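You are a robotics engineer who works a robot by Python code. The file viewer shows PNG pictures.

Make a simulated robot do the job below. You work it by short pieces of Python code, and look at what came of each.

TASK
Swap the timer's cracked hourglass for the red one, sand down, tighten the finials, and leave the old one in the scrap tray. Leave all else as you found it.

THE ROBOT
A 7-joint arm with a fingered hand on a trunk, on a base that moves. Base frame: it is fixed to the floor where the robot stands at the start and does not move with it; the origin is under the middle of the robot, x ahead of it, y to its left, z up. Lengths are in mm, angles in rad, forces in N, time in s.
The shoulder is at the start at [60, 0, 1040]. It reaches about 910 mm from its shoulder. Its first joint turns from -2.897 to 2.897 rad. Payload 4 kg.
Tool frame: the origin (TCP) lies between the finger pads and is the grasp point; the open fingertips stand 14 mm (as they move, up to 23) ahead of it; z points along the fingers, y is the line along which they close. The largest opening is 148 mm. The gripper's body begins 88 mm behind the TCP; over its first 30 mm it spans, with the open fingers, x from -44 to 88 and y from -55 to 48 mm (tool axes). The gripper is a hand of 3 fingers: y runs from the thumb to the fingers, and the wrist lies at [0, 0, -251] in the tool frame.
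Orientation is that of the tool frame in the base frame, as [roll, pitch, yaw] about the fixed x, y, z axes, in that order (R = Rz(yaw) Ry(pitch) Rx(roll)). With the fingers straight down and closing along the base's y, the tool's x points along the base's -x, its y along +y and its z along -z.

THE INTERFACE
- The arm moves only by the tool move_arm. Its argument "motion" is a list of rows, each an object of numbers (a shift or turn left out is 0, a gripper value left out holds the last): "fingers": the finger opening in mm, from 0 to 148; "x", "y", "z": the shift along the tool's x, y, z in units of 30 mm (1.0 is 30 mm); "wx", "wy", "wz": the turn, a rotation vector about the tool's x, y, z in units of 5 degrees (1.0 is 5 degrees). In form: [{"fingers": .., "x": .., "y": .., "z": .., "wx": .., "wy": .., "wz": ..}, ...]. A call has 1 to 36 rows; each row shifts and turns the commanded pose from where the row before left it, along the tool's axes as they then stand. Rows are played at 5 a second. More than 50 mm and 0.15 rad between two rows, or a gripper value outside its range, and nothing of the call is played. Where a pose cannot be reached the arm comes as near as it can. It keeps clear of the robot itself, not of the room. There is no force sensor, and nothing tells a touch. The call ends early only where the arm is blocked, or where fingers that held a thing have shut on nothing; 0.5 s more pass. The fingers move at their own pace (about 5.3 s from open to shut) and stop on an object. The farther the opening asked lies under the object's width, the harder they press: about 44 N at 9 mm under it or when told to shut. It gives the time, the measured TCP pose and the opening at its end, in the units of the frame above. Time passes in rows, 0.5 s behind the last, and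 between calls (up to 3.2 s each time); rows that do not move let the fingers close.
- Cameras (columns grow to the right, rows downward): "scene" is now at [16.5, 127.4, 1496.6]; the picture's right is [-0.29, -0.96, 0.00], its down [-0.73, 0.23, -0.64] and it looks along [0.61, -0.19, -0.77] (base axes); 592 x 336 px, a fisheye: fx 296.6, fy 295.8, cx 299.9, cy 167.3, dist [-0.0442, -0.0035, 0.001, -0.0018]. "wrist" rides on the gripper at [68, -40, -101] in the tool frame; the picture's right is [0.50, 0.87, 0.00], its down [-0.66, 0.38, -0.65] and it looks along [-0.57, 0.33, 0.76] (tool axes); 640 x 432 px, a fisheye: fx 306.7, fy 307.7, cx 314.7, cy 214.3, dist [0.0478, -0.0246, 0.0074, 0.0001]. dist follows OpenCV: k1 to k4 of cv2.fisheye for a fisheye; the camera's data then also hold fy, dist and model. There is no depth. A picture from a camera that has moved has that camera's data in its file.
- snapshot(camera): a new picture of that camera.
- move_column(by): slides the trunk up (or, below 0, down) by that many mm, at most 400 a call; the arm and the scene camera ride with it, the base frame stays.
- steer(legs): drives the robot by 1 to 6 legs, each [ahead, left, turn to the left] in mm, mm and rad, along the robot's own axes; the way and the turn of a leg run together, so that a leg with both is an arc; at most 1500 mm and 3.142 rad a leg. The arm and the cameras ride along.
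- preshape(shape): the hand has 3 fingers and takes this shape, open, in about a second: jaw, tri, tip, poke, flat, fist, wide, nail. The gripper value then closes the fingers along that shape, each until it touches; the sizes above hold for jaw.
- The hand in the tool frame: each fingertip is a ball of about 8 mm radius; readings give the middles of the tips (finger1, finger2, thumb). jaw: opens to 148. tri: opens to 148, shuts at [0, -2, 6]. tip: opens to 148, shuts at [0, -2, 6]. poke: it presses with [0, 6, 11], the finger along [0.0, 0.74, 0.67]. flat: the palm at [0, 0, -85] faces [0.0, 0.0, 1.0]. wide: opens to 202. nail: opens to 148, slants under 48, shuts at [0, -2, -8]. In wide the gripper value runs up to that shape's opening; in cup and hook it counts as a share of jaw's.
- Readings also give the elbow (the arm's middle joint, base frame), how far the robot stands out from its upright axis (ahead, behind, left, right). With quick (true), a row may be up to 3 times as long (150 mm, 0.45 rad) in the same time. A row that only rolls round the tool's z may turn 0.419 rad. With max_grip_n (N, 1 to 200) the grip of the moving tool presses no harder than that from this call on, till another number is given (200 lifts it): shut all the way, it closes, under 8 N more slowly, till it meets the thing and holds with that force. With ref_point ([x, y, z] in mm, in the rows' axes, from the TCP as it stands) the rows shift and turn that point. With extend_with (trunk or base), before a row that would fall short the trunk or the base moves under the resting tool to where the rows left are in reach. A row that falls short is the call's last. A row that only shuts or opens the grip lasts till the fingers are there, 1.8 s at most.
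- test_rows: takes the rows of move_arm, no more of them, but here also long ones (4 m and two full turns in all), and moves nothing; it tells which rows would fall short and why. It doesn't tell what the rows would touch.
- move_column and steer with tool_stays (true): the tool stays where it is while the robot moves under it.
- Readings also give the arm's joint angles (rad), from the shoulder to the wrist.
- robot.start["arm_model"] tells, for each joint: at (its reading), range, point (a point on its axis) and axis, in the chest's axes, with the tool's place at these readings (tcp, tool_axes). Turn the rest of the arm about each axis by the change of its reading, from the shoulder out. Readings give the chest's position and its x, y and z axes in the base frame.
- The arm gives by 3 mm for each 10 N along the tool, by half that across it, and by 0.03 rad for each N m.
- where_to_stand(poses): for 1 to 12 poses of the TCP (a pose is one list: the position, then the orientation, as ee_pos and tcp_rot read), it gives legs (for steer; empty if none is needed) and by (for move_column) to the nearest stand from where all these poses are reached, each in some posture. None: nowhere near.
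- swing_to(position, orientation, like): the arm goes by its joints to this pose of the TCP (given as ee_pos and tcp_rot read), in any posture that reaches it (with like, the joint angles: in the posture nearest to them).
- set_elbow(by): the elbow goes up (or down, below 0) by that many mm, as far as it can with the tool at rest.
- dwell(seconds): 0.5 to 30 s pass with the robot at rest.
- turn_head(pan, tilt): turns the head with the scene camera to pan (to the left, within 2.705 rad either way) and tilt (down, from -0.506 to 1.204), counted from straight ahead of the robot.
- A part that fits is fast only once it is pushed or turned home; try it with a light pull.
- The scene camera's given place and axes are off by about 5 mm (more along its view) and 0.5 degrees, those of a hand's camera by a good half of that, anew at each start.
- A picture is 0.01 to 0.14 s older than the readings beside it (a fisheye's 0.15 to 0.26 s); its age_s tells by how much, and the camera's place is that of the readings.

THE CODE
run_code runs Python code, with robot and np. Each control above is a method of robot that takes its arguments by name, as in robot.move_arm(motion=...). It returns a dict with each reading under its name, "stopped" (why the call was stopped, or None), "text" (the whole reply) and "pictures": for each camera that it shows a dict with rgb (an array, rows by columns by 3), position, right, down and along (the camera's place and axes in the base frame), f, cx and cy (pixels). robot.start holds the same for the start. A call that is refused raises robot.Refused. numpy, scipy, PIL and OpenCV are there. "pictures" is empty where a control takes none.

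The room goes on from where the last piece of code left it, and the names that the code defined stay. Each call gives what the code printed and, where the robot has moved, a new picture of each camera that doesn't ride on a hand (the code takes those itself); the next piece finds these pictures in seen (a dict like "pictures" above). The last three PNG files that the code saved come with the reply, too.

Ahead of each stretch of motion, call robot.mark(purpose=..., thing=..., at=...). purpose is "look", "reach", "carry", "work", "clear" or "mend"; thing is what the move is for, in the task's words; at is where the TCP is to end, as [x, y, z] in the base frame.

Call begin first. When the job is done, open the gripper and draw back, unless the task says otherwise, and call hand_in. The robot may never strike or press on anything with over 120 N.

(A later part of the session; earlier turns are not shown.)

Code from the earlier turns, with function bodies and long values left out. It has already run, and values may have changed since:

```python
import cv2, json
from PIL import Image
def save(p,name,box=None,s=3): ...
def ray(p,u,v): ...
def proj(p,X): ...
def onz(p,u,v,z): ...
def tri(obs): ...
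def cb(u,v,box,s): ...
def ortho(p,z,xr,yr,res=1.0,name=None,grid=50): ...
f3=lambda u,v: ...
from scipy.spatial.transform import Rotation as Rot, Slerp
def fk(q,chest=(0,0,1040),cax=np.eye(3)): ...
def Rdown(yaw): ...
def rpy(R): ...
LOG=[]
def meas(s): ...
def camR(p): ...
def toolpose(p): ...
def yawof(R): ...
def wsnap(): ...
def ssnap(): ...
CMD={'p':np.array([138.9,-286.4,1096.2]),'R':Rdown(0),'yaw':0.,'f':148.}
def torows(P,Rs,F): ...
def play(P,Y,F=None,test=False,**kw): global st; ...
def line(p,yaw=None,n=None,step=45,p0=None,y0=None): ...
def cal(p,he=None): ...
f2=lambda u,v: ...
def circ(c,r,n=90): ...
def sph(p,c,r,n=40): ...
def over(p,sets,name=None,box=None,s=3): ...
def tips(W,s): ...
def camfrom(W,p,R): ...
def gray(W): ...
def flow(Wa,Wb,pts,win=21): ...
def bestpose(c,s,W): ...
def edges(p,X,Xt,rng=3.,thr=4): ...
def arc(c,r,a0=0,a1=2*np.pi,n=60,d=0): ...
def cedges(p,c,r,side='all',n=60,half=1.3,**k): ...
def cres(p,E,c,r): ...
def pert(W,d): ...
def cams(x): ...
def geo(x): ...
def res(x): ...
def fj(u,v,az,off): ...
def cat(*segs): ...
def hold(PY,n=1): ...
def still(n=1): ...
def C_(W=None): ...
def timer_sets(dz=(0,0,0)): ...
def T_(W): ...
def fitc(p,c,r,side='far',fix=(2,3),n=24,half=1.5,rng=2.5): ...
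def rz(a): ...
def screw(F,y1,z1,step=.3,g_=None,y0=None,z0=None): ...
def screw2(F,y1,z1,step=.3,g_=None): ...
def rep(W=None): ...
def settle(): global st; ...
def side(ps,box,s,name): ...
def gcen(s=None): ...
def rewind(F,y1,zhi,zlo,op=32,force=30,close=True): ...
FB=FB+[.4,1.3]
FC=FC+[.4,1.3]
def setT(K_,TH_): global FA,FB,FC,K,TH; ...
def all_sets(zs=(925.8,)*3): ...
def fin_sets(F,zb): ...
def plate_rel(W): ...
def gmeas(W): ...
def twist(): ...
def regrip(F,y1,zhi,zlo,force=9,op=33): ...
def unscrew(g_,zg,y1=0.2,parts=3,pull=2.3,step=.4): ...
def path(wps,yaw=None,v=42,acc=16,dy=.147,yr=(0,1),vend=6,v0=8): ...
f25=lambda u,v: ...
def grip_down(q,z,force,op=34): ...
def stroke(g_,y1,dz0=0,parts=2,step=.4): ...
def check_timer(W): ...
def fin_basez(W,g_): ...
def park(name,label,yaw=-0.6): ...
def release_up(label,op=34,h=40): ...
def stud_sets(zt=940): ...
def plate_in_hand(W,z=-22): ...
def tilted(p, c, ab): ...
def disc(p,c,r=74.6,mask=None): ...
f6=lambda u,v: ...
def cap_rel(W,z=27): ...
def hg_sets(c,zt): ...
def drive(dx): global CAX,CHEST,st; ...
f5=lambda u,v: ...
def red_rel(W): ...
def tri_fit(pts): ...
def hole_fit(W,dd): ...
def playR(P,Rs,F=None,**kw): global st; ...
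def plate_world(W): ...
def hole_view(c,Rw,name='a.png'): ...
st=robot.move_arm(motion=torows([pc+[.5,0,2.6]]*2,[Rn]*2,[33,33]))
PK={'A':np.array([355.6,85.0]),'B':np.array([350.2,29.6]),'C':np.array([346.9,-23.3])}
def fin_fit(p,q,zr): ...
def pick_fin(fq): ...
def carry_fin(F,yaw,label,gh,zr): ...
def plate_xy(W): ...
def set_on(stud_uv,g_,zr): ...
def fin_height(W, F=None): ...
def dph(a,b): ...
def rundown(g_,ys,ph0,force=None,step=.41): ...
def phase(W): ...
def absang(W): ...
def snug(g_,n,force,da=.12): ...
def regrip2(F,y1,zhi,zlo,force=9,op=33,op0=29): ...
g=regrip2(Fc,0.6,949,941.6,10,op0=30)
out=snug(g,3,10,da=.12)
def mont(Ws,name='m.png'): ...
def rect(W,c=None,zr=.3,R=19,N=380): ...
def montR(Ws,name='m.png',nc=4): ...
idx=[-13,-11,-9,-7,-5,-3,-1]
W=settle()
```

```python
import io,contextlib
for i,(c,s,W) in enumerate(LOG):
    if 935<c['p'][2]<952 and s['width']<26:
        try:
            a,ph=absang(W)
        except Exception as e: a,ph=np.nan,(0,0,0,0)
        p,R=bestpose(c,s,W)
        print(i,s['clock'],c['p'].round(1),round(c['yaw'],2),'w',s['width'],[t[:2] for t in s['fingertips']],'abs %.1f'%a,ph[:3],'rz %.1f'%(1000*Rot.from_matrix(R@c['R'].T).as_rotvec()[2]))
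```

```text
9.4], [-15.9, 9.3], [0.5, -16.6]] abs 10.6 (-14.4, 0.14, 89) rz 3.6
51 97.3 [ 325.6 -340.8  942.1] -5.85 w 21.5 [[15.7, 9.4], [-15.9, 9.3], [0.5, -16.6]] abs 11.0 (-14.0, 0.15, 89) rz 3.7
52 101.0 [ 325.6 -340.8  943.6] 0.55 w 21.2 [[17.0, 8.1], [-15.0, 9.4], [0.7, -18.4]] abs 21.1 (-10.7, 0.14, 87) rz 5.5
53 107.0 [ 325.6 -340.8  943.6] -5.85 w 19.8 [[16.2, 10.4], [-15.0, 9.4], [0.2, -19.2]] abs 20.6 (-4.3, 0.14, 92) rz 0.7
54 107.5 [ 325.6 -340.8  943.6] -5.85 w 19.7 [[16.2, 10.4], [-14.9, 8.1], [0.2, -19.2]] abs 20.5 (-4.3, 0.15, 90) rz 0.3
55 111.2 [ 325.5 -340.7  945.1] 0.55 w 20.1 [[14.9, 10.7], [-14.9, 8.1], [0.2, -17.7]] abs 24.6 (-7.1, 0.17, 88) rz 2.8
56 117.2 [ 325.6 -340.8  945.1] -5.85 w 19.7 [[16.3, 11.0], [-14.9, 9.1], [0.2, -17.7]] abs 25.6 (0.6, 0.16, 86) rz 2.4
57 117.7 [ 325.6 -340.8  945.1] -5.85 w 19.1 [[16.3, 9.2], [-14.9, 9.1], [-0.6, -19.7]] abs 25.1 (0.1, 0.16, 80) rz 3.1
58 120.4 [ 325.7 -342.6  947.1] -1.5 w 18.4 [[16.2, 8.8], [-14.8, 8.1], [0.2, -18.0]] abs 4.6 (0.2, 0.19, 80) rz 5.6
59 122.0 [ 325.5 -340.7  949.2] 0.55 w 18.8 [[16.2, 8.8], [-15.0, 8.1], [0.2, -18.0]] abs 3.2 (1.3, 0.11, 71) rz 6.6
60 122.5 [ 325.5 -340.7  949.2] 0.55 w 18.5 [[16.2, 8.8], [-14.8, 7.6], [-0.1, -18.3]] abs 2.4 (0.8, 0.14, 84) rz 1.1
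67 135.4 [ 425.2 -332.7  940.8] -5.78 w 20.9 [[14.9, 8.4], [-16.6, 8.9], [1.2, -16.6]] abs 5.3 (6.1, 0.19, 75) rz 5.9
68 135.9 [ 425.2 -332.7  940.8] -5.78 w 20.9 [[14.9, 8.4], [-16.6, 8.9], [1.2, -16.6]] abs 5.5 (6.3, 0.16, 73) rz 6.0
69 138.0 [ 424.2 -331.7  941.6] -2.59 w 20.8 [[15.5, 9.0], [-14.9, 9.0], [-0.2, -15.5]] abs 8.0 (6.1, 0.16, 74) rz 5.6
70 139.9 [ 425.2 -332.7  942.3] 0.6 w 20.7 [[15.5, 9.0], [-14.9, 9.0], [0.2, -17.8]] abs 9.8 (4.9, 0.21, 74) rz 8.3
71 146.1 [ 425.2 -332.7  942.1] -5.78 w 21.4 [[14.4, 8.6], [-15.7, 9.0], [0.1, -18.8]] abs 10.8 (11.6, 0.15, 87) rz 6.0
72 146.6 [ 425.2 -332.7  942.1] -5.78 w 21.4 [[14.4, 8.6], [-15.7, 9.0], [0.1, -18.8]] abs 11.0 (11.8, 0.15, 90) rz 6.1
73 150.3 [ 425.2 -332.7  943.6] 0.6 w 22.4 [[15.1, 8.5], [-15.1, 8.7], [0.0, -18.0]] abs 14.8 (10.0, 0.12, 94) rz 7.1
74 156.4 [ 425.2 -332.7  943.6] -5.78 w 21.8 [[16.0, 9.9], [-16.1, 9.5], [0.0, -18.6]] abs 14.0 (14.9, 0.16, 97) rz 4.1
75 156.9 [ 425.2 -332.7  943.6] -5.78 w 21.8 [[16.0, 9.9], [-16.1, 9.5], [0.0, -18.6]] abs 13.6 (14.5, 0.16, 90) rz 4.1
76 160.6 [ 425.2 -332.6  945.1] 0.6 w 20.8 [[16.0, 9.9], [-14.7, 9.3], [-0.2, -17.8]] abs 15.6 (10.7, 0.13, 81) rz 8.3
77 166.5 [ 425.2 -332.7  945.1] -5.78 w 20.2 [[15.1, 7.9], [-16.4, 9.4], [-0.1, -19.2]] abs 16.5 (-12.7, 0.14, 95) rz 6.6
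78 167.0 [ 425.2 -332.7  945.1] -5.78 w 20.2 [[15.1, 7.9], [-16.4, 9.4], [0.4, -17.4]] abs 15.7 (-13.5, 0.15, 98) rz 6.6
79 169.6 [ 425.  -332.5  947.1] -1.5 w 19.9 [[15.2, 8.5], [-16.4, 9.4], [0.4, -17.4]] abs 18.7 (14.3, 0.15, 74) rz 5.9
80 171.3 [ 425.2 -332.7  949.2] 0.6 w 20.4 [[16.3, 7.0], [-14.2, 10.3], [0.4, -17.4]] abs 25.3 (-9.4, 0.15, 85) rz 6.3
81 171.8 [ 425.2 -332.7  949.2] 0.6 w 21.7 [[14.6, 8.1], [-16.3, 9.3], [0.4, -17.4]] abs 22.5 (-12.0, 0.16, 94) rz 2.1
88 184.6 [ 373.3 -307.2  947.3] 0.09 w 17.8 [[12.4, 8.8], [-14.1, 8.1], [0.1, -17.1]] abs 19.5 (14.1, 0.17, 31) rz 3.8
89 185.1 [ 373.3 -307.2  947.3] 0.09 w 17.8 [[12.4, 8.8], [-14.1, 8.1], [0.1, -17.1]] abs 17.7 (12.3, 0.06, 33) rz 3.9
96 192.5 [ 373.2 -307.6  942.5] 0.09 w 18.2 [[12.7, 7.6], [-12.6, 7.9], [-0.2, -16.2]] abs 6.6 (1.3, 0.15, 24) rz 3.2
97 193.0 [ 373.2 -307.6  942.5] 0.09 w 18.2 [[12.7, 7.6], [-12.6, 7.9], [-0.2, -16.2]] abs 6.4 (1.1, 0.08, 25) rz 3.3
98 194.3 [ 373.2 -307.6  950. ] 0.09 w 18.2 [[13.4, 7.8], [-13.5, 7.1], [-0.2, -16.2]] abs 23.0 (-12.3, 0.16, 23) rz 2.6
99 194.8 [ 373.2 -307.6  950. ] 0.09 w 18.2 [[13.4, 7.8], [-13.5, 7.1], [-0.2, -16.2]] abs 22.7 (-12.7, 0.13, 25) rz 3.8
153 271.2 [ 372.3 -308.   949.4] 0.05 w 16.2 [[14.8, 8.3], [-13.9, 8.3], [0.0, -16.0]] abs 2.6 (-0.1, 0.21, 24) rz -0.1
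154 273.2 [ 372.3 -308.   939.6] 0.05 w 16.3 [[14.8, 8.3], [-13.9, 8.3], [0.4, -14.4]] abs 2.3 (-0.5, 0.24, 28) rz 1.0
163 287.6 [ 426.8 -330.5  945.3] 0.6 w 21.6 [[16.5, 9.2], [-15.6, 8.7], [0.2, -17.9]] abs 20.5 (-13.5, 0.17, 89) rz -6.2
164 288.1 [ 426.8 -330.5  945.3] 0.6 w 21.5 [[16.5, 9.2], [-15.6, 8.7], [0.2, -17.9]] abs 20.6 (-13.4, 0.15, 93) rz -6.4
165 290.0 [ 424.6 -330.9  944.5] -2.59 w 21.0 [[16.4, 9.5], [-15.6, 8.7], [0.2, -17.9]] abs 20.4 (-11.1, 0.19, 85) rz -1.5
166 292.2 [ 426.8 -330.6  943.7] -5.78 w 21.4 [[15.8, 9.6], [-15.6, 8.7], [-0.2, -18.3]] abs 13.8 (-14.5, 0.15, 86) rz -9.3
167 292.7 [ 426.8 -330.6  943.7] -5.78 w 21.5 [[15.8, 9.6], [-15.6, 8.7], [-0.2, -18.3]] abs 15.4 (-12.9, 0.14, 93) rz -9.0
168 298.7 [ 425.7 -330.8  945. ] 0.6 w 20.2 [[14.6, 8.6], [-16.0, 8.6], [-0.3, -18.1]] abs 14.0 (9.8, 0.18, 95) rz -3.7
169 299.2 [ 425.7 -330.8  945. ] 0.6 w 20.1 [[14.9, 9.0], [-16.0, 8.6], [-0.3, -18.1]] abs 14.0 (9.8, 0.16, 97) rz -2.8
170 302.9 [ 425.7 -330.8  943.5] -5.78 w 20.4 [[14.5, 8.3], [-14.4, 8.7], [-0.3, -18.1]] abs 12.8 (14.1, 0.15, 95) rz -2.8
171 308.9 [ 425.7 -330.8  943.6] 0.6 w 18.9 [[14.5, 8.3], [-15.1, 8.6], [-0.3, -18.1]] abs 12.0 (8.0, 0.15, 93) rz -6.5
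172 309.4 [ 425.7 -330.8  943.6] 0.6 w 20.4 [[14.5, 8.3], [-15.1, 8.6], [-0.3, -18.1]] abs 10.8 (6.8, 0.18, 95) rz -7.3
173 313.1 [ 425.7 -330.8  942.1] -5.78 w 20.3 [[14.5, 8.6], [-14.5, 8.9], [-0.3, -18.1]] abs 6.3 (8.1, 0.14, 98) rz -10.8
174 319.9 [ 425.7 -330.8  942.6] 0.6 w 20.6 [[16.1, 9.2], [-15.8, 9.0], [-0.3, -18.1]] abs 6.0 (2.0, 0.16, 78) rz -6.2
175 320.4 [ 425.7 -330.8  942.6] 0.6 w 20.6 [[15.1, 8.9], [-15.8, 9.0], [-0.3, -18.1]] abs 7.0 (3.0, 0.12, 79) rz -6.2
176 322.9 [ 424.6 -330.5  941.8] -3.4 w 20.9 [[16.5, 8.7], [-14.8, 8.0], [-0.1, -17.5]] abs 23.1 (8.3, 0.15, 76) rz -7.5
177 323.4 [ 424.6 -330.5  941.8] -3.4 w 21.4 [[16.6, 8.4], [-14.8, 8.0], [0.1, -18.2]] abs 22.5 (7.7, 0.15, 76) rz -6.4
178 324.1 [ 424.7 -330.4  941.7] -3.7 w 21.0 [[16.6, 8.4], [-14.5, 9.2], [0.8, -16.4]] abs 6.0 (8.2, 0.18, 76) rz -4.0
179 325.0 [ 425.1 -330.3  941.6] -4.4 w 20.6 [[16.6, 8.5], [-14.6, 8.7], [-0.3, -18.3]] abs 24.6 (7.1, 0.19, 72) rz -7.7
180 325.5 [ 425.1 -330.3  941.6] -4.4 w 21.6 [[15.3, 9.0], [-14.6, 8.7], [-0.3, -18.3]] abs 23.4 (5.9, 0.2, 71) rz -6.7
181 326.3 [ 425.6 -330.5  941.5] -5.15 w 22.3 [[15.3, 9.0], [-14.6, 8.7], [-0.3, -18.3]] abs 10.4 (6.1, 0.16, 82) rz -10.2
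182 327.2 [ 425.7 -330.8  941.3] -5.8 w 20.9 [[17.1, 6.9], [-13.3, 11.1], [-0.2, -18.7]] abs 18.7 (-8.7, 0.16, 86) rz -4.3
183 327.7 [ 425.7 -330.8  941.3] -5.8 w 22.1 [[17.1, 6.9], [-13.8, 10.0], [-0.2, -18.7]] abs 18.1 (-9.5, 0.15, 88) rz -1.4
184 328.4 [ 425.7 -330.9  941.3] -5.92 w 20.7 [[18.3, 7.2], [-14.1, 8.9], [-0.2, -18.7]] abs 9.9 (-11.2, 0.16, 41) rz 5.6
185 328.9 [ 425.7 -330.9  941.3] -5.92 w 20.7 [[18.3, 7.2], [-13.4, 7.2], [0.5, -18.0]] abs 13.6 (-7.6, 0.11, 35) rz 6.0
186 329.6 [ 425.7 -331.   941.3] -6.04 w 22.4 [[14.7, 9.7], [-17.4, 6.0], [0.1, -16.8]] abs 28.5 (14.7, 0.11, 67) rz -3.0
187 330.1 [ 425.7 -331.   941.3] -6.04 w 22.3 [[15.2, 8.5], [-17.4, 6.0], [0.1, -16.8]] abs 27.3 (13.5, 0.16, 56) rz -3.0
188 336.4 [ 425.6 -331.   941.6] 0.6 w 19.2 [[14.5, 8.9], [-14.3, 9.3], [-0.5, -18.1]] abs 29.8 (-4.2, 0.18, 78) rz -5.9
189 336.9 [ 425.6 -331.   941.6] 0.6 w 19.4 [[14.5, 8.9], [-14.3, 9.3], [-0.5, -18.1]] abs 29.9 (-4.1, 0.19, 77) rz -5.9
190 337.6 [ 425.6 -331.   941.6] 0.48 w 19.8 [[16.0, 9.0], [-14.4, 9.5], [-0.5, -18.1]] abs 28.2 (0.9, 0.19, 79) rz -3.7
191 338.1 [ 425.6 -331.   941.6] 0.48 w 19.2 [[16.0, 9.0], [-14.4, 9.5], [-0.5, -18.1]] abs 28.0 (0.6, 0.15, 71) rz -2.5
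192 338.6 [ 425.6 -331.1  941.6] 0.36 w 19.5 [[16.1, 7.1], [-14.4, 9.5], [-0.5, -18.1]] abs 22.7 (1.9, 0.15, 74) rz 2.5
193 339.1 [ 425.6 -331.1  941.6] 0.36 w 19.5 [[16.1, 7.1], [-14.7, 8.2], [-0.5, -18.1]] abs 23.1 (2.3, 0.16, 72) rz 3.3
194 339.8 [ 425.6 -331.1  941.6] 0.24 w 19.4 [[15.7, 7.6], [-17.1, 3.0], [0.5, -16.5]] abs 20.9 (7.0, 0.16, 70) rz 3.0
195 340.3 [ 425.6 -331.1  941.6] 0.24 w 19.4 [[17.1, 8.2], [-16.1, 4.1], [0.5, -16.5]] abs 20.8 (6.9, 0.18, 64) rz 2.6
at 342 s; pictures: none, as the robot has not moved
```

```python
for i,(c,s,W) in enumerate(LOG[:52]):
    if 935<c['p'][2]<952 and s['width']<36:
        try:
            a,ph=absang(W)
        except Exception as e: a,ph=np.nan,(0,0,0,0)
        p,R=bestpose(c,s,W)
        print(i,s['clock'],c['p'].round(1),round(c['yaw'],2),'w',s['width'],[t[:2] for t in s['fingertips']],'abs %.1f'%a,ph[:3],'rz %.1f'%(1000*Rot.from_matrix(R@c['R'].T).as_rotvec()[2]))
S=ssnap();save(S,'s.png',(95,100,225,210),9)
```

```text
4 14.0 [ 350.2 -263.9  942. ] -5.85 w 34.1 [[21.6, 12.2], [-21.1, 11.9], [0.1, -24.0]] abs 16.3 (-8.5, 0.15, 92) rz 0.1
5 16.1 [ 350.2 -263.9  942. ] -5.85 w 21.5 [[12.8, 5.6], [-15.9, 8.5], [-0.2, -17.0]] abs 14.6 (-10.0, 0.17, 58) rz -4.3
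6 17.4 [ 350.2 -263.9  942.1] -5.35 w 21.6 [[13.2, 7.0], [-15.9, 8.5], [-0.2, -17.0]] abs 15.6 (-7.8, 0.15, 57) rz -1.4
7 21.3 [ 348.3 -263.1  944. ] -0.5 w 22.2 [[13.2, 7.0], [-16.7, 9.9], [-0.2, -17.0]] abs 22.2 (-9.2, 0.12, 60) rz 0.4
8 22.2 [ 348.2 -264.3  944.5] 0.08 w 22.2 [[12.2, 7.5], [-16.2, 9.4], [-0.2, -17.0]] abs 26.9 (-8.1, 0.16, 62) rz 7.4
9 22.7 [ 348.2 -264.3  944.5] 0.08 w 22.2 [[12.2, 7.5], [-16.2, 9.4], [-0.2, -17.0]] abs 27.3 (-7.7, 0.12, 59) rz 7.3
10 23.2 [ 348.2 -264.3  947. ] 0.08 w 21.3 [[12.1, 8.3], [-16.2, 9.4], [-0.2, -17.0]] abs 25.6 (-9.2, 0.09, 62) rz 3.9
11 23.7 [ 348.2 -264.3  947. ] 0.08 w 21.3 [[12.1, 8.3], [-15.9, 9.9], [-0.2, -17.0]] abs 24.9 (-9.8, 0.11, 61) rz 1.3
12 30.0 [ 350.2 -263.9  943.5] -6.1 w 22.5 [[13.9, 7.0], [-16.2, 8.7], [0.0, -17.8]] abs 28.7 (-11.9, 0.15, 64) rz 1.3
13 31.7 [ 351.1 -265.2  946. ] -4.1 w 22.7 [[13.9, 7.0], [-16.2, 8.7], [-0.2, -15.5]] abs 22.6 (-12.5, 0.13, 53) rz 1.0
14 33.6 [ 350.9 -262.4  946.6] -2.0 w 22.7 [[13.0, 7.8], [-16.2, 8.7], [-0.2, -15.5]] abs 24.1 (-11.4, 0.15, 73) rz 1.3
15 35.5 [ 348.6 -264.1  947.2] 0.1 w 22.5 [[13.0, 7.8], [-16.2, 8.7], [-0.2, -15.5]] abs 24.6 (-11.2, 0.15, 51) rz 1.5
16 36.0 [ 348.6 -264.1  947.2] 0.1 w 21.8 [[13.0, 7.8], [-16.2, 8.7], [-0.2, -15.5]] abs 22.1 (-13.5, 0.14, 54) rz -1.8
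17 40.7 [ 350.2 -263.9  946. ] -6.2 w 32.2 [[20.3, 11.4], [-20.4, 12.2], [-0.4, -24.3]] abs 21.7 (-12.8, 0.14, 93) rz -4.1
18 41.2 [ 350.2 -263.9  946. ] -6.2 w 32.2 [[20.3, 11.4], [-20.4, 12.2], [-0.4, -24.3]] abs 22.5 (-12.3, 0.16, 100) rz 0.8
19 42.1 [ 350.6 -262.6  946. ] -6.2 w 21.1 [[17.8, 11.1], [-14.9, 8.7], [-0.2, -19.5]] abs 22.5 (-12.3, 0.15, 89) rz -0.2
20 43.7 [ 351.5 -263.9  947.4] -4.1 w 21.1 [[13.4, 11.3], [-14.6, 5.6], [-0.3, -15.6]] abs 9.8 (4.6, 0.12, 63) rz 1.2
21 45.4 [ 351.3 -261.1  948.1] -2.0 w 20.2 [[21.3, -1.9], [-6.4, 15.0], [-0.5, -14.1]] abs 3.3 (-2.2, 0.34, 30) rz 1.3
22 47.7 [ 349.  -262.8  948.8] 0.1 w 2.9 [[-0.2, 11.4], [-6.9, -11.1], [0.2, 0.3]] abs 13.4 (7.4, 0.1, 28) rz 3.9
23 48.2 [ 349.  -262.8  948.8] 0.1 w 5.5 [[1.9, 10.1], [-10.0, -11.2], [-0.4, -1.6]] abs 16.0 (10.2, 0.31, 28) rz 2.0
26 54.0 [ 367.4 -250.3  944.5] -3.2 w 20.4 [[15.4, 8.9], [-14.5, 9.2], [0.2, -19.2]] abs 10.7 (13.9, 0.14, 83) rz 2.7
27 54.5 [ 367.4 -250.3  944.5] -3.2 w 20.4 [[15.4, 8.9], [-14.5, 9.2], [0.2, -19.2]] abs 10.8 (14.0, 0.13, 83) rz 2.7
28 56.0 [ 368.3 -250.3  947.5] -2.0 w 20.1 [[15.1, 9.3], [-14.5, 9.2], [-0.1, -18.4]] abs 17.5 (12.0, 0.18, 87) rz 1.6
29 56.5 [ 368.3 -250.3  947.5] -2.0 w 20.1 [[15.9, 9.6], [-14.5, 9.2], [-0.1, -18.4]] abs 18.3 (13.1, 0.19, 82) rz -3.2
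30 58.1 [ 368.1 -248.9  947.9] 0.2 w 20.1 [[15.9, 8.2], [-14.5, 9.2], [-0.2, -19.2]] abs 25.3 (13.6, 0.15, 79) rz 3.5
31 58.6 [ 368.1 -248.9  947.9] 0.2 w 20.3 [[16.3, 9.4], [-14.5, 9.2], [-0.1, -17.9]] abs 24.4 (13.1, 0.16, 86) rz -2.6
32 64.8 [ 367.7 -250.3  945.8] -6.15 w 19.9 [[14.9, 8.1], [-17.5, 9.7], [-0.8, -16.7]] abs 24.4 (-13.4, 0.16, 80) rz 2.2
33 65.3 [ 367.7 -250.3  945.8] -6.15 w 19.6 [[14.9, 8.1], [-17.5, 9.7], [-0.4, -17.0]] abs 24.5 (-13.3, 0.18, 82) rz 2.2
34 67.0 [ 369.1 -249.8  948.6] -4.03 w 18.3 [[15.1, 7.7], [-15.5, 9.4], [0.3, -17.2]] abs 23.1 (14.0, 0.15, 80) rz 2.6
35 68.6 [ 367.9 -248.9  949.1] -1.92 w 18.0 [[15.1, 7.7], [-15.9, 10.1], [0.3, -17.2]] abs 26.0 (-14.2, 0.18, 80) rz -0.5
36 70.3 [ 367.7 -250.4  949.6] 0.2 w 18.7 [[15.1, 7.7], [-15.9, 10.1], [0.2, -16.9]] abs 25.5 (14.1, 0.14, 59) rz -0.2
37 70.8 [ 367.7 -250.4  949.6] 0.2 w 18.7 [[14.9, 9.2], [-16.4, 9.9], [0.2, -16.9]] abs 26.1 (14.6, 0.16, 68) rz 0.4
45 84.9 [ 325.6 -340.8  940.6] -5.78 w 23.4 [[16.2, 9.2], [-14.1, 8.1], [0.2, -17.1]] abs 4.8 (6.1, 0.15, 67) rz -2.9
46 85.4 [ 325.6 -340.8  940.6] -5.78 w 23.4 [[16.2, 9.2], [-14.1, 8.1], [0.2, -17.1]] abs 3.4 (4.7, 0.15, 73) rz -2.8
47 87.9 [ 325.3 -342.5  941.4] -2.56 w 23.1 [[16.5, 8.2], [-14.7, 7.2], [0.2, -18.2]] abs 8.2 (4.9, 0.16, 76) rz 4.5
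48 90.1 [ 325.5 -340.8  942.1] 0.65 w 23.9 [[15.4, 8.7], [-15.5, 7.5], [-0.5, -16.7]] abs 11.4 (3.9, 0.11, 71) rz 4.5
49 90.6 [ 325.5 -340.8  942.1] 0.65 w 23.9 [[15.4, 8.7], [-15.5, 7.5], [-0.5, -16.7]] abs 11.5 (4.1, 0.13, 73) rz 2.7
50 96.8 [ 325.6 -340.8  942.1] -5.85 w 21.5 [[15.7, 9.4], [-15.9, 9.3], [0.5, -16.6]] abs 10.6 (-14.4, 0.14, 89) rz 3.6
51 97.3 [ 325.6 -340.8  942.1] -5.85 w 21.5 [[15.7, 9.4], [-15.9, 9.3], [0.5, -16.6]] abs 11.0 (-14.0, 0.15, 89) rz 3.7
at 342 s; pictures: s.png
```

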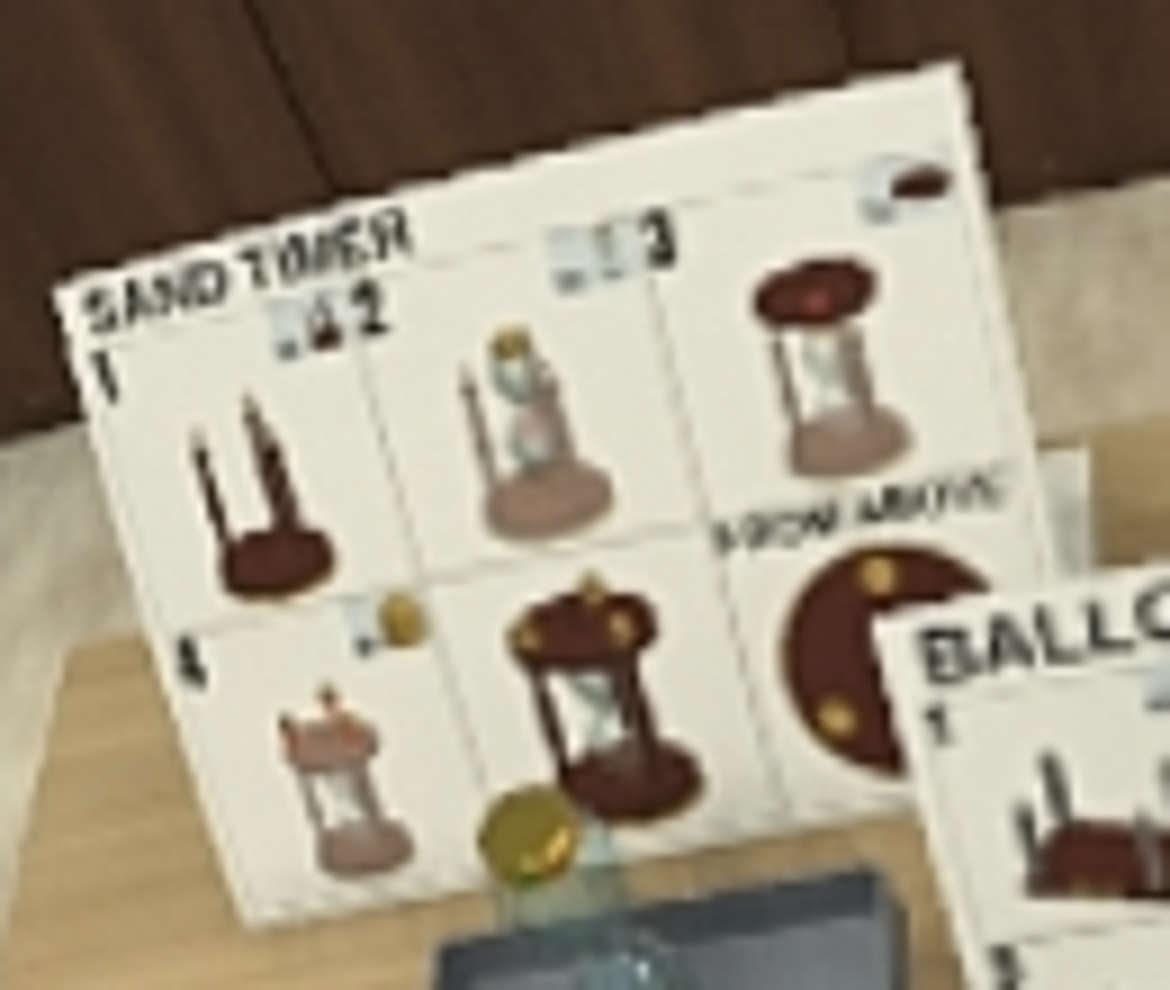

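```python
play([CMD['p']]*2,[CMD['yaw']]*2,0,max_grip_n=14);W=settle();rep();g=gmeas(W);print(twist(),absang(W))
if abs(twist()).max()<18:
    out=snug(g,2,14,da=.14);montR(out)
```

```text
t 343.5 stop None cmd [ 425.6 -331.1  941.6] 0.24 err [ 1.5 -0.5 -0.3] [-0.003  0.003  0.   ] w 20.9 q [0.819, 0.668, 0.115, 1.676, -0.103, 0.803, -2.468]
  best [ 426.2 -331.6  942.2] d [ 0.6 -0.5  0.6] rot [-2.4  1.7  0.2] fk z 942.6 chest [-0.8, -0.0, 1149.0] tips [[15.4, 9.6, 5.7], [-14.8, 8.0, 5.1], [0.1, -18.3, 6.1]] elbow [226.2, -169.7, 1390.9]
  g [-0.74 -0.22] img [-0.47 -0.06] tips [-0.79 -0.54] w 20.8
[ 5.  1. -2.] (np.float64(20.46083323534116), (6.7, 0.13, 55, array([-1.72, -0.67])))
t 344.6 stop None cmd [ 425.7 -331.2  941.6] 0.1 err [ 1.6 -1.1 -0.5] [-0.004 -0.001 -0.   ] w 20.8 q [0.796, 0.667, 0.084, 1.677, -0.075, 0.799, -2.347]
  best [ 426.5 -331.6  941.9] d [ 0.8 -0.4  0.3] rot [-3.2 -0.3 -1.1] fk z 942.1 chest [-0.6, -0.0, 1149.0] tips [[16.4, 8.4, 4.6], [-13.8, 8.8, 6.4], [0.1, -18.3, 6.1]] elbow [228.8, -168.8, 1390.9]
  finial turned -3.5 (11.3, 0.12, 62, array([-2.07, -0.69])) twist [ 1. -2. -3.] timer moved [ 0.2 -0.5  0. ]
t 345.7 stop None cmd [ 425.7 -331.3  941.6] -0.04 err [ 1.5 -0.2  0. ] [ 0.002 -0.002  0.001] w 20.8 q [0.78, 0.668, 0.056, 1.674, -0.042, 0.799, -2.238]
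  best [ 426.4 -331.8  941.9] d [ 0.6 -0.5  0.3] rot [ 3.1 -2.7  0.8] fk z 942.0 chest [-0.7, 0.2, 1149.0] tips [[16.1, 8.0, 6.4], [-13.8, 8.8, 6.4], [0.1, -18.3, 6.1]] elbow [229.2, -165.3, 1392.6]
  finial turned -7.0 (12.2, 0.09, 72, array([-1.75, -0.4 ])) twist [-0. -3. -3.] timer moved [-0.1 -0.   0.1]
at 346 s; pictures: scene, m.png
```

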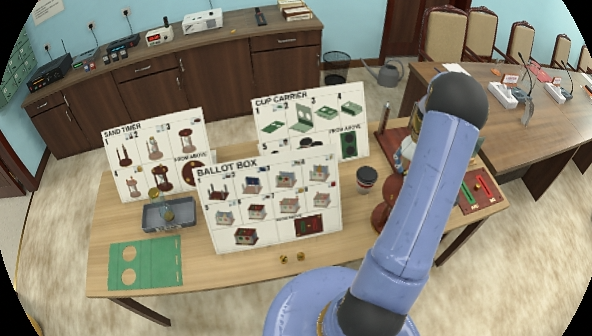

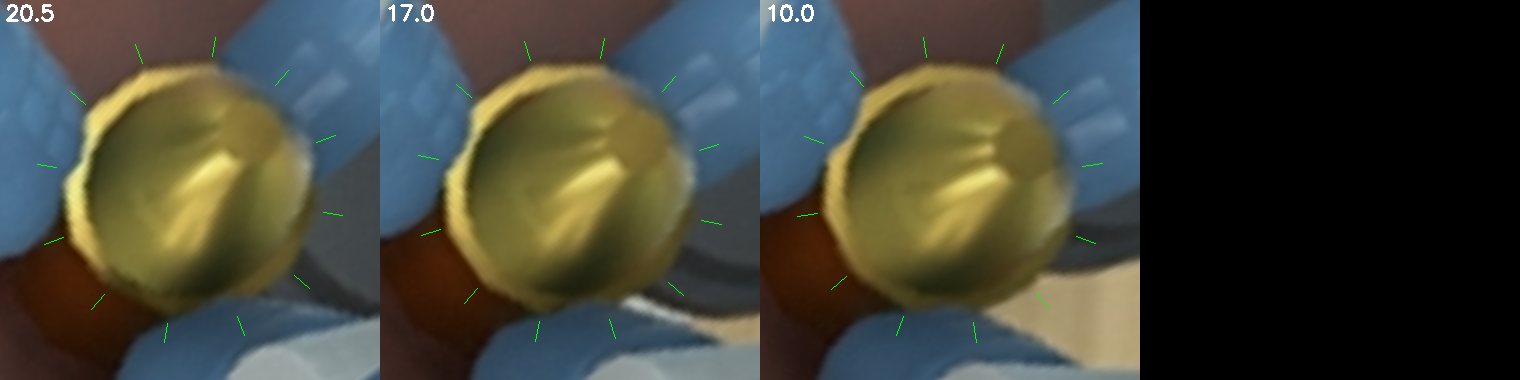

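```python
def tighten(g_,n,force,da=.14):
    W=LOG[-1][2];a0,ph=absang(W);k0=plate_xy(W);F=CMD['p'][:2]+rz(CMD['yaw'])@g_;out=[W];lag=0;tot=0;stall=0
    for i in range(n):
        with contextlib.redirect_stdout(io.StringIO()):
            play(*screw(F,CMD['yaw']-da,CMD['p'][2],.41,g_),max_grip_n=force)
        W=LOG[-1][2];a,ph=absang(W);k=plate_xy(W);tw=twist();out.append(W);p,R=bestpose(*LOG[-1])
        d=dph(a,a0-np.degrees(da)*.6)-np.degrees(da)*.6;tot+=d;lag+=d+np.degrees(da);a0=a
        print('yaw %.2f turned %.1f tot %.1f lag %.1f abs %.1f'%(CMD['yaw'],d,tot,lag,a),ph,'twist',tw,'timer',(k-k0).round(1),'rot',(1000*Rot.from_matrix(R@CMD['R'].T).as_rotvec()).round(1),'d',(p-CMD['p']).round(1),st['stopped'])
        stall=stall+1 if d>-np.degrees(da)*.3 else 0
        if abs(tw).max()>16 or np.linalg.norm((k-k0)[:2])>2.5 or stall>=2 or st['stopped']: break
    return out
out=tighten(g,6,14,.14);montR(out)
```

```text
yaw -0.18 turned -4.7 tot -4.7 lag 3.3 abs 5.3 (-14.7, 0.12, 71, array([-1.73, -0.34])) twist [-1. -4. -2.] timer [ 1.5  2.3 -0.5] rot [ 1.  -4.1  5. ] d [ 0.9 -0.7 -0.2] None
at 347 s; pictures: scene, m.png
```

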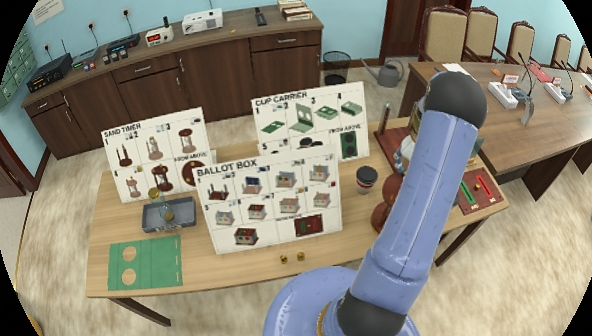

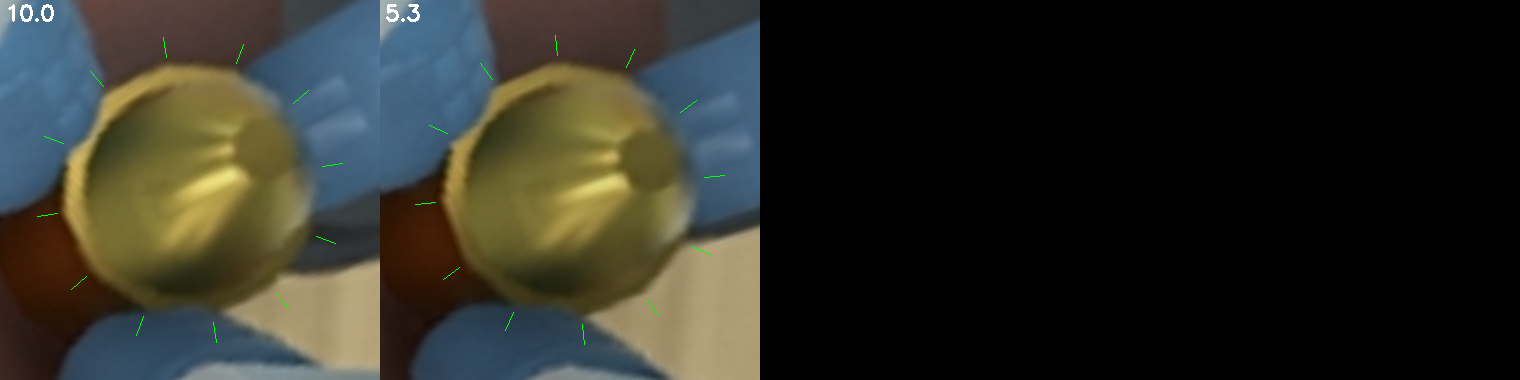

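```python
W=settle();rep();print(absang(W),twist());print([plate_xy(LOG[i][2]).round(1) for i in (-9,-7,-5,-3,-2,-1)])
a=over(C_(LOG[-3][2]),stud_sets(),s=2);b=over(C_(W),stud_sets(),s=2)
Image.fromarray(a).save('a.png');Image.fromarray(b).save('b.png')
```

```text
best [ 426.6 -332.1  941.9] d [ 0.8 -0.6  0.3] rot [-1.3 -5.5  1.6] fk z 942.4 chest [-0.8, 0.1, 1149.0] tips [[15.9, 7.4, 5.3], [-13.8, 8.8, 6.4], [0.1, -18.3, 6.1]] elbow [232.5, -160.6, 1389.2]
(np.float64(4.6811171364178), (14.9, 0.11, 66, array([-1.3 , -0.35]))) [-1. -4. -2.]
[array([ 372.7, -308.2,  925.5]), array([ 372.3, -307.9,  925.5]), array([ 372.5, -308.4,  925.6]), array([ 372.2, -307.9,  925.6]), array([ 373.7, -305.6,  925.1]), array([ 372.9, -308.1,  925.5])]
at 347 s; pictures: scene, a.png, b.png
```

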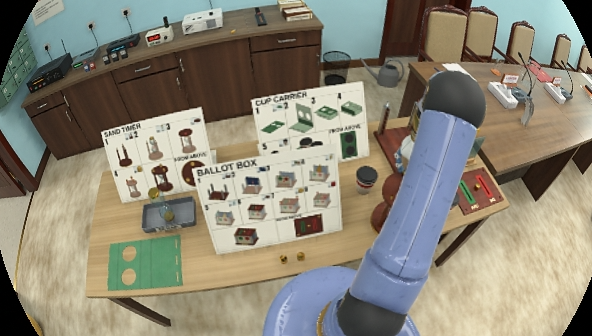

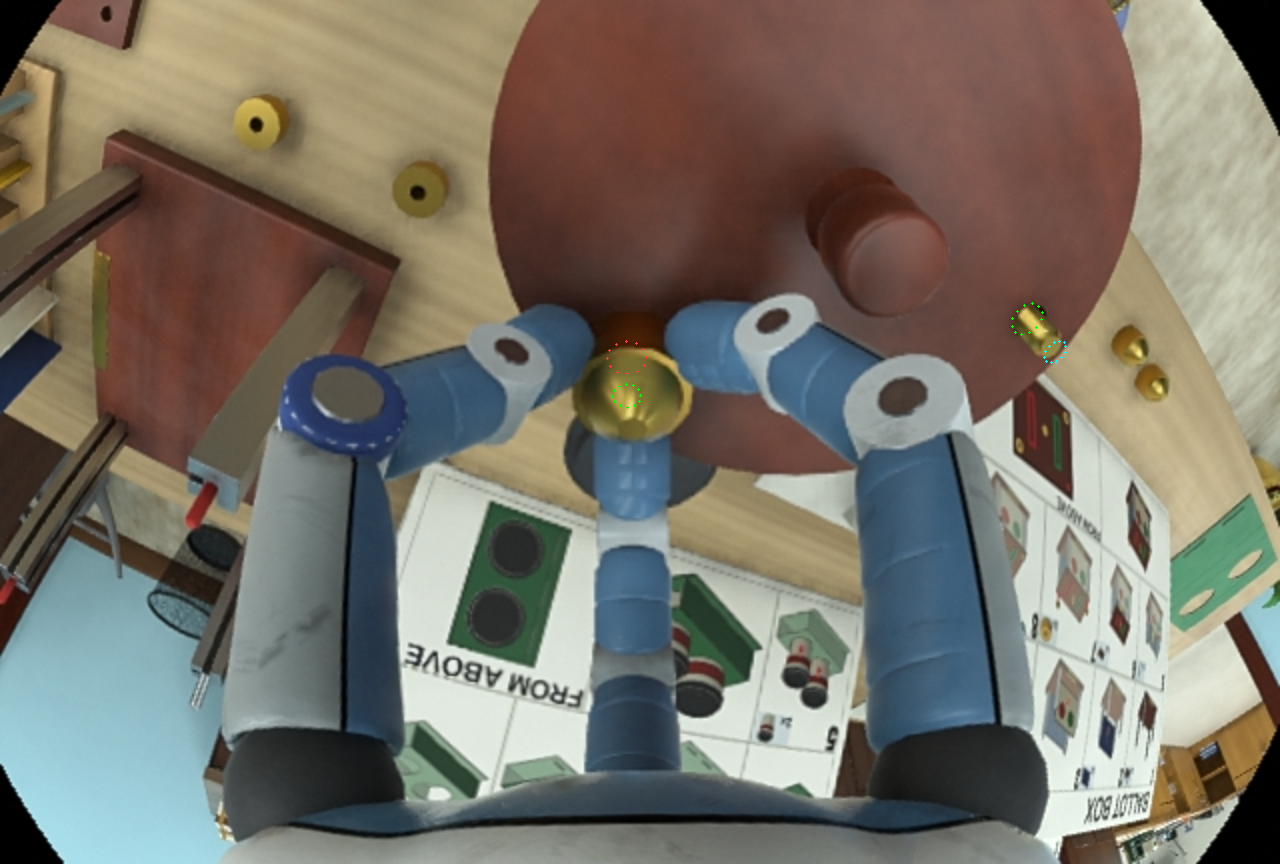

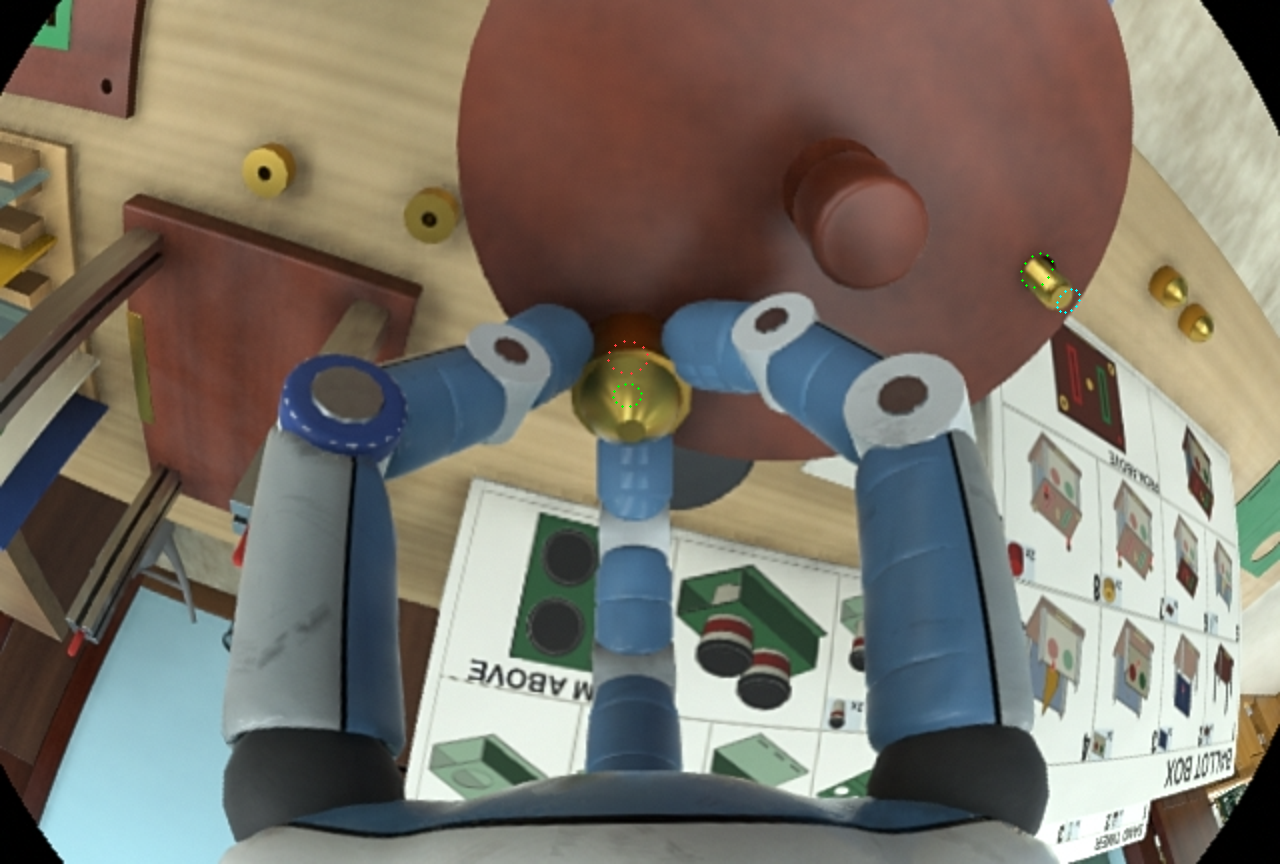

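```python
def tighten(g_,n,force,da=.14):
    W=LOG[-1][2];a0,ph=absang(W);k0=plate_xy(W);F=CMD['p'][:2]+rz(CMD['yaw'])@g_;out=[W];lag=0;tot=0;stall=0
    for i in range(n):
        with contextlib.redirect_stdout(io.StringIO()):
            play(*screw(F,CMD['yaw']-da,CMD['p'][2],.41,g_),max_grip_n=force)
        stp=st['stopped'];W=settle();a,ph=absang(W);k=plate_xy(W);tw=twist();out.append(W);p,R=bestpose(*LOG[-1])
        d=dph(a,a0-np.degrees(da)*.6)-np.degrees(da)*.6;tot+=d;lag+=d+np.degrees(da);a0=a
        print('yaw %.2f turned %.1f tot %.1f lag %.1f abs %.1f'%(CMD['yaw'],d,tot,lag,a),ph,'twist',tw,'timer',(k-k0).round(1),'rot',(1000*Rot.from_matrix(R@CMD['R'].T).as_rotvec()).round(1),'d',(p-CMD['p']).round(1),stp)
        stall=stall+1 if d>-np.degrees(da)*.3 else 0
        if abs(tw).max()>16 or np.linalg.norm((k-k0)[:2])>2.2 or stall>=2 or stp: break
    return out
out=tighten(g,5,14,.14);montR(out)
```

```text
yaw -0.32 turned 1.9 tot 1.9 lag 9.9 abs 6.5 (-5.0, 0.13, 64, array([-0.16, -0.79])) twist [-7. -4.  5.] timer [-0.2 -0.1 -0.2] rot [ 0.5 -2.8 -2.3] d [-0.4  0.1 -0. ] None
yaw -0.46 turned -0.3 tot 1.5 lag 17.6 abs 6.2 (2.3, 0.13, 60, array([-0.22, -0.39])) twist [-12.   1.   2.] timer [0.7 0.3 0.6] rot [-0.1 -2.9  5. ] d [0.4 0.2 0.8] None
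at 350 s; pictures: scene, m.png
```

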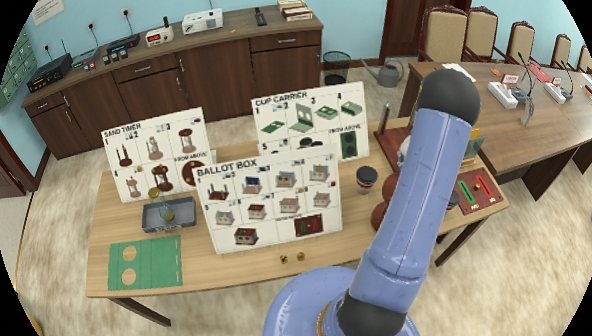

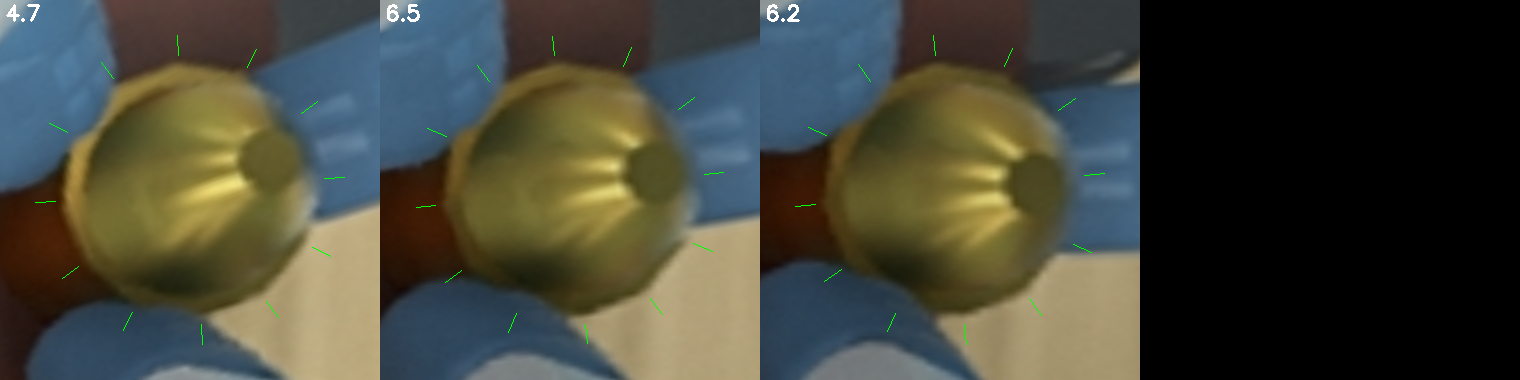

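```python
p=CMD['p'].copy();y=CMD['yaw']
robot.mark(purpose='clear',thing='third finial',at=list(p+[0,0,10]))
play([p+[0,0,.5],p+[0,0,9]],[y]*2,[32,34])
robot.mark(purpose='reach',thing='second finial',at=[*PK['B'],755.6])
PY=path([[p[0]-2,p[1]+2,974],[365,-245,986],[348,-140,955],[347,-40,875],[*PK['B'],792]],-0.6,v0=14,vend=8)
play(*PY,34,test=True)
play(*PY,34);W=settle();rep();fq=fin_fit(C_(W),PK['B'],756);print(fq)
over(C_(W),fin_sets(fq,741),'w.png',(200,60,440,260),4);
```

```text
t 351.2 stop None cmd [ 425.7 -331.7  950.6] -0.46 err [ 2.  -0.9 -0.2] [-0.001 -0.003 -0.003] w 32.6 q [0.707, 0.651, -0.042, 1.67, 0.038, 0.819, -1.874]
every row is in reach
fingertips at the last pose, as now bent (base frame): [[342.0, 51.0, 786.0], [377.0, 28.0, 786.0], [338.0, 9.0, 786.0]]
t 354.4 stop None cmd [350.2  29.6 792. ] -0.6 err [ 1.  -1.3 -1.1] [-0.     0.004 -0.003] w 32.6 q [-0.098, 0.771, 0.0, 2.384, 0.089, -0.012, -0.96]
  best [351.3  28.4 791.5] d [ 1.1 -1.2 -0.5] rot [ 0.3  0.2 -3.5] fk z 791.6 chest [-1.0, 0.3, 1149.0] tips [[21.2, 11.9, 5.9], [-21.0, 13.2, 5.7], [0.0, -24.9, 5.9]] elbow [317.8, 23.2, 1366.7]
  rim (array([350.065,  28.828, 756.   ,  12.3  ]), 36, 0.24) base (array([349.573,  28.86 , 741.   ,  12.3  ]), 20, 0.18)
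[349.893  28.84 ]
at 355 s; pictures: scene, w.png
```

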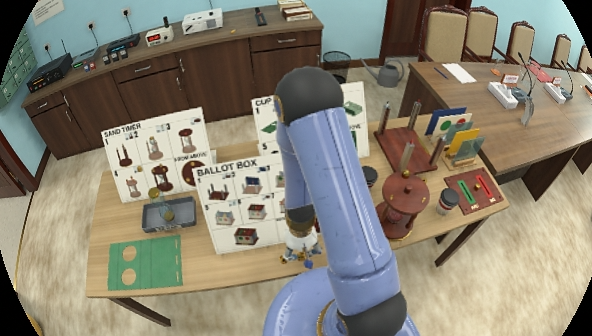

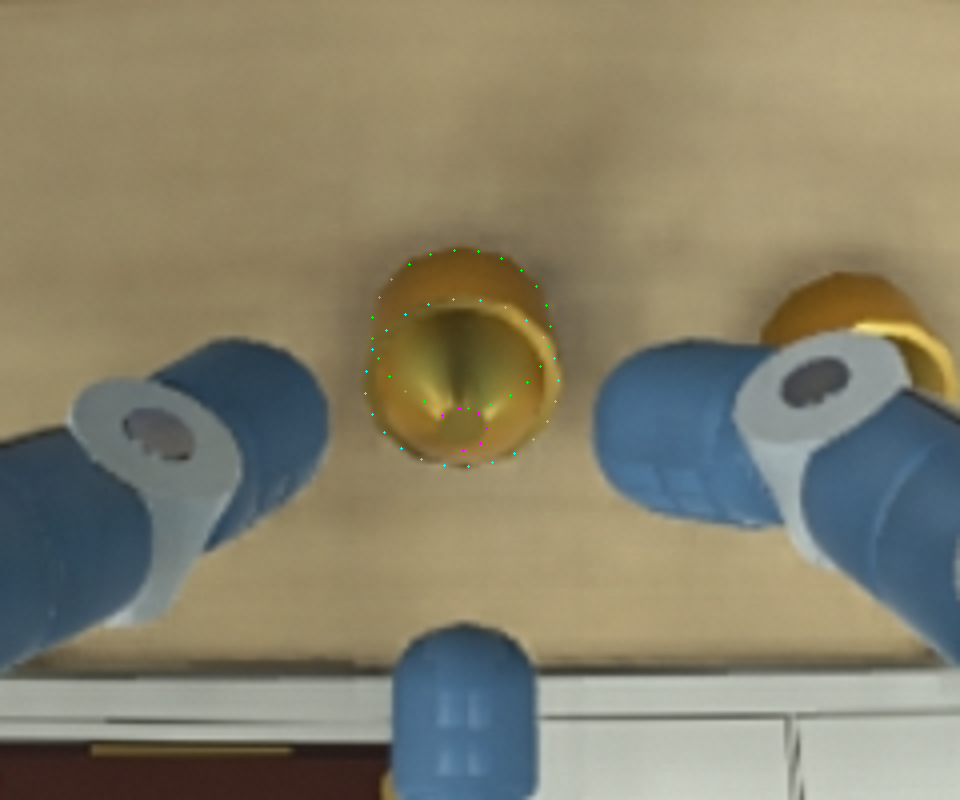

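```python
gh,zr,Wp=pick_fin(fq)
if np.linalg.norm(gh)<2.5 and abs(twist()).max()<12 and 17<st['width']<25:
    g2,W=carry_fin(FB,0.55,'second finial',gh,zr)
    save(W,'w.png',(255,110,375,250),7);over(C_(W),stud_sets(937),'a.png',s=2);print(proj(C_(W),np.array([[*FB,937]])))
else: save(Wp,'w.png',s=2)
```

```text
t 357.2 stop None cmd [348.8  30.  755.6] -0.6 err [ 0.8 -0.7 -1.4] [ 0.     0.001 -0.002] w 20.0 q [-0.089, 0.895, 0.009, 2.337, 0.082, -0.091, -0.955]
  best [350.5  28.9 755.4] d [ 1.8 -1.1 -0.2] rot [-0.7  0.5 -2.3] fk z 755.9 chest [-1.0, 0.3, 1149.0] tips [[15.9, 9.3, 6.5], [-13.9, 9.2, 6.1], [0.8, -17.4, 5.5]] elbow [342.1, 26.9, 1330.9]
  g [-0.72 -0.27] img [-0.64 -0.22] tips [-1.03  0.09] w 20.0
  rim (array([-2.104, -1.498,  0.643, 12.3  ]), 29, 0.47) base (array([ -1.566,  -1.296, -14.357,  12.3  ]), 17, 0.3)
  in hand [-1.915 -1.427] 0.6434624318168289 [ 2. -1. -1.]
t 361.3 stop None cmd [ 327.5 -340.9  981. ] 0.55 err [ 0.2  0.3 -2. ] [ 0.006  0.002 -0.001] w 20.6 q [1.04, 0.463, 0.162, 1.901, -0.098, 0.791, -2.943]
  best [ 327.3 -341.2  981. ] d [-0.2 -0.4  0. ] rot [ 5.   1.4 -2.7] fk z 981.9 chest [-1.0, 0.1, 1148.7] tips [[15.8, 10.0, 4.5], [-13.9, 9.2, 6.1], [0.8, -17.4, 5.5]] elbow [155.9, -153.6, 1434.5]
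  rim (array([-1.285, -1.145,  0.643, 12.3  ]), 30, 0.12) base (array([ -1.719,  -1.171, -14.357,  12.3  ]), 16, 0.23)
  in hand [-1.437 -1.155] [ 4. -1. -1.]
  plate (array([ 372.45 , -307.534,  925.244,   74.6  ]), 93, 0.16)
[[313.488 147.027]]
at 362 s; pictures: scene, w.png, a.png
```

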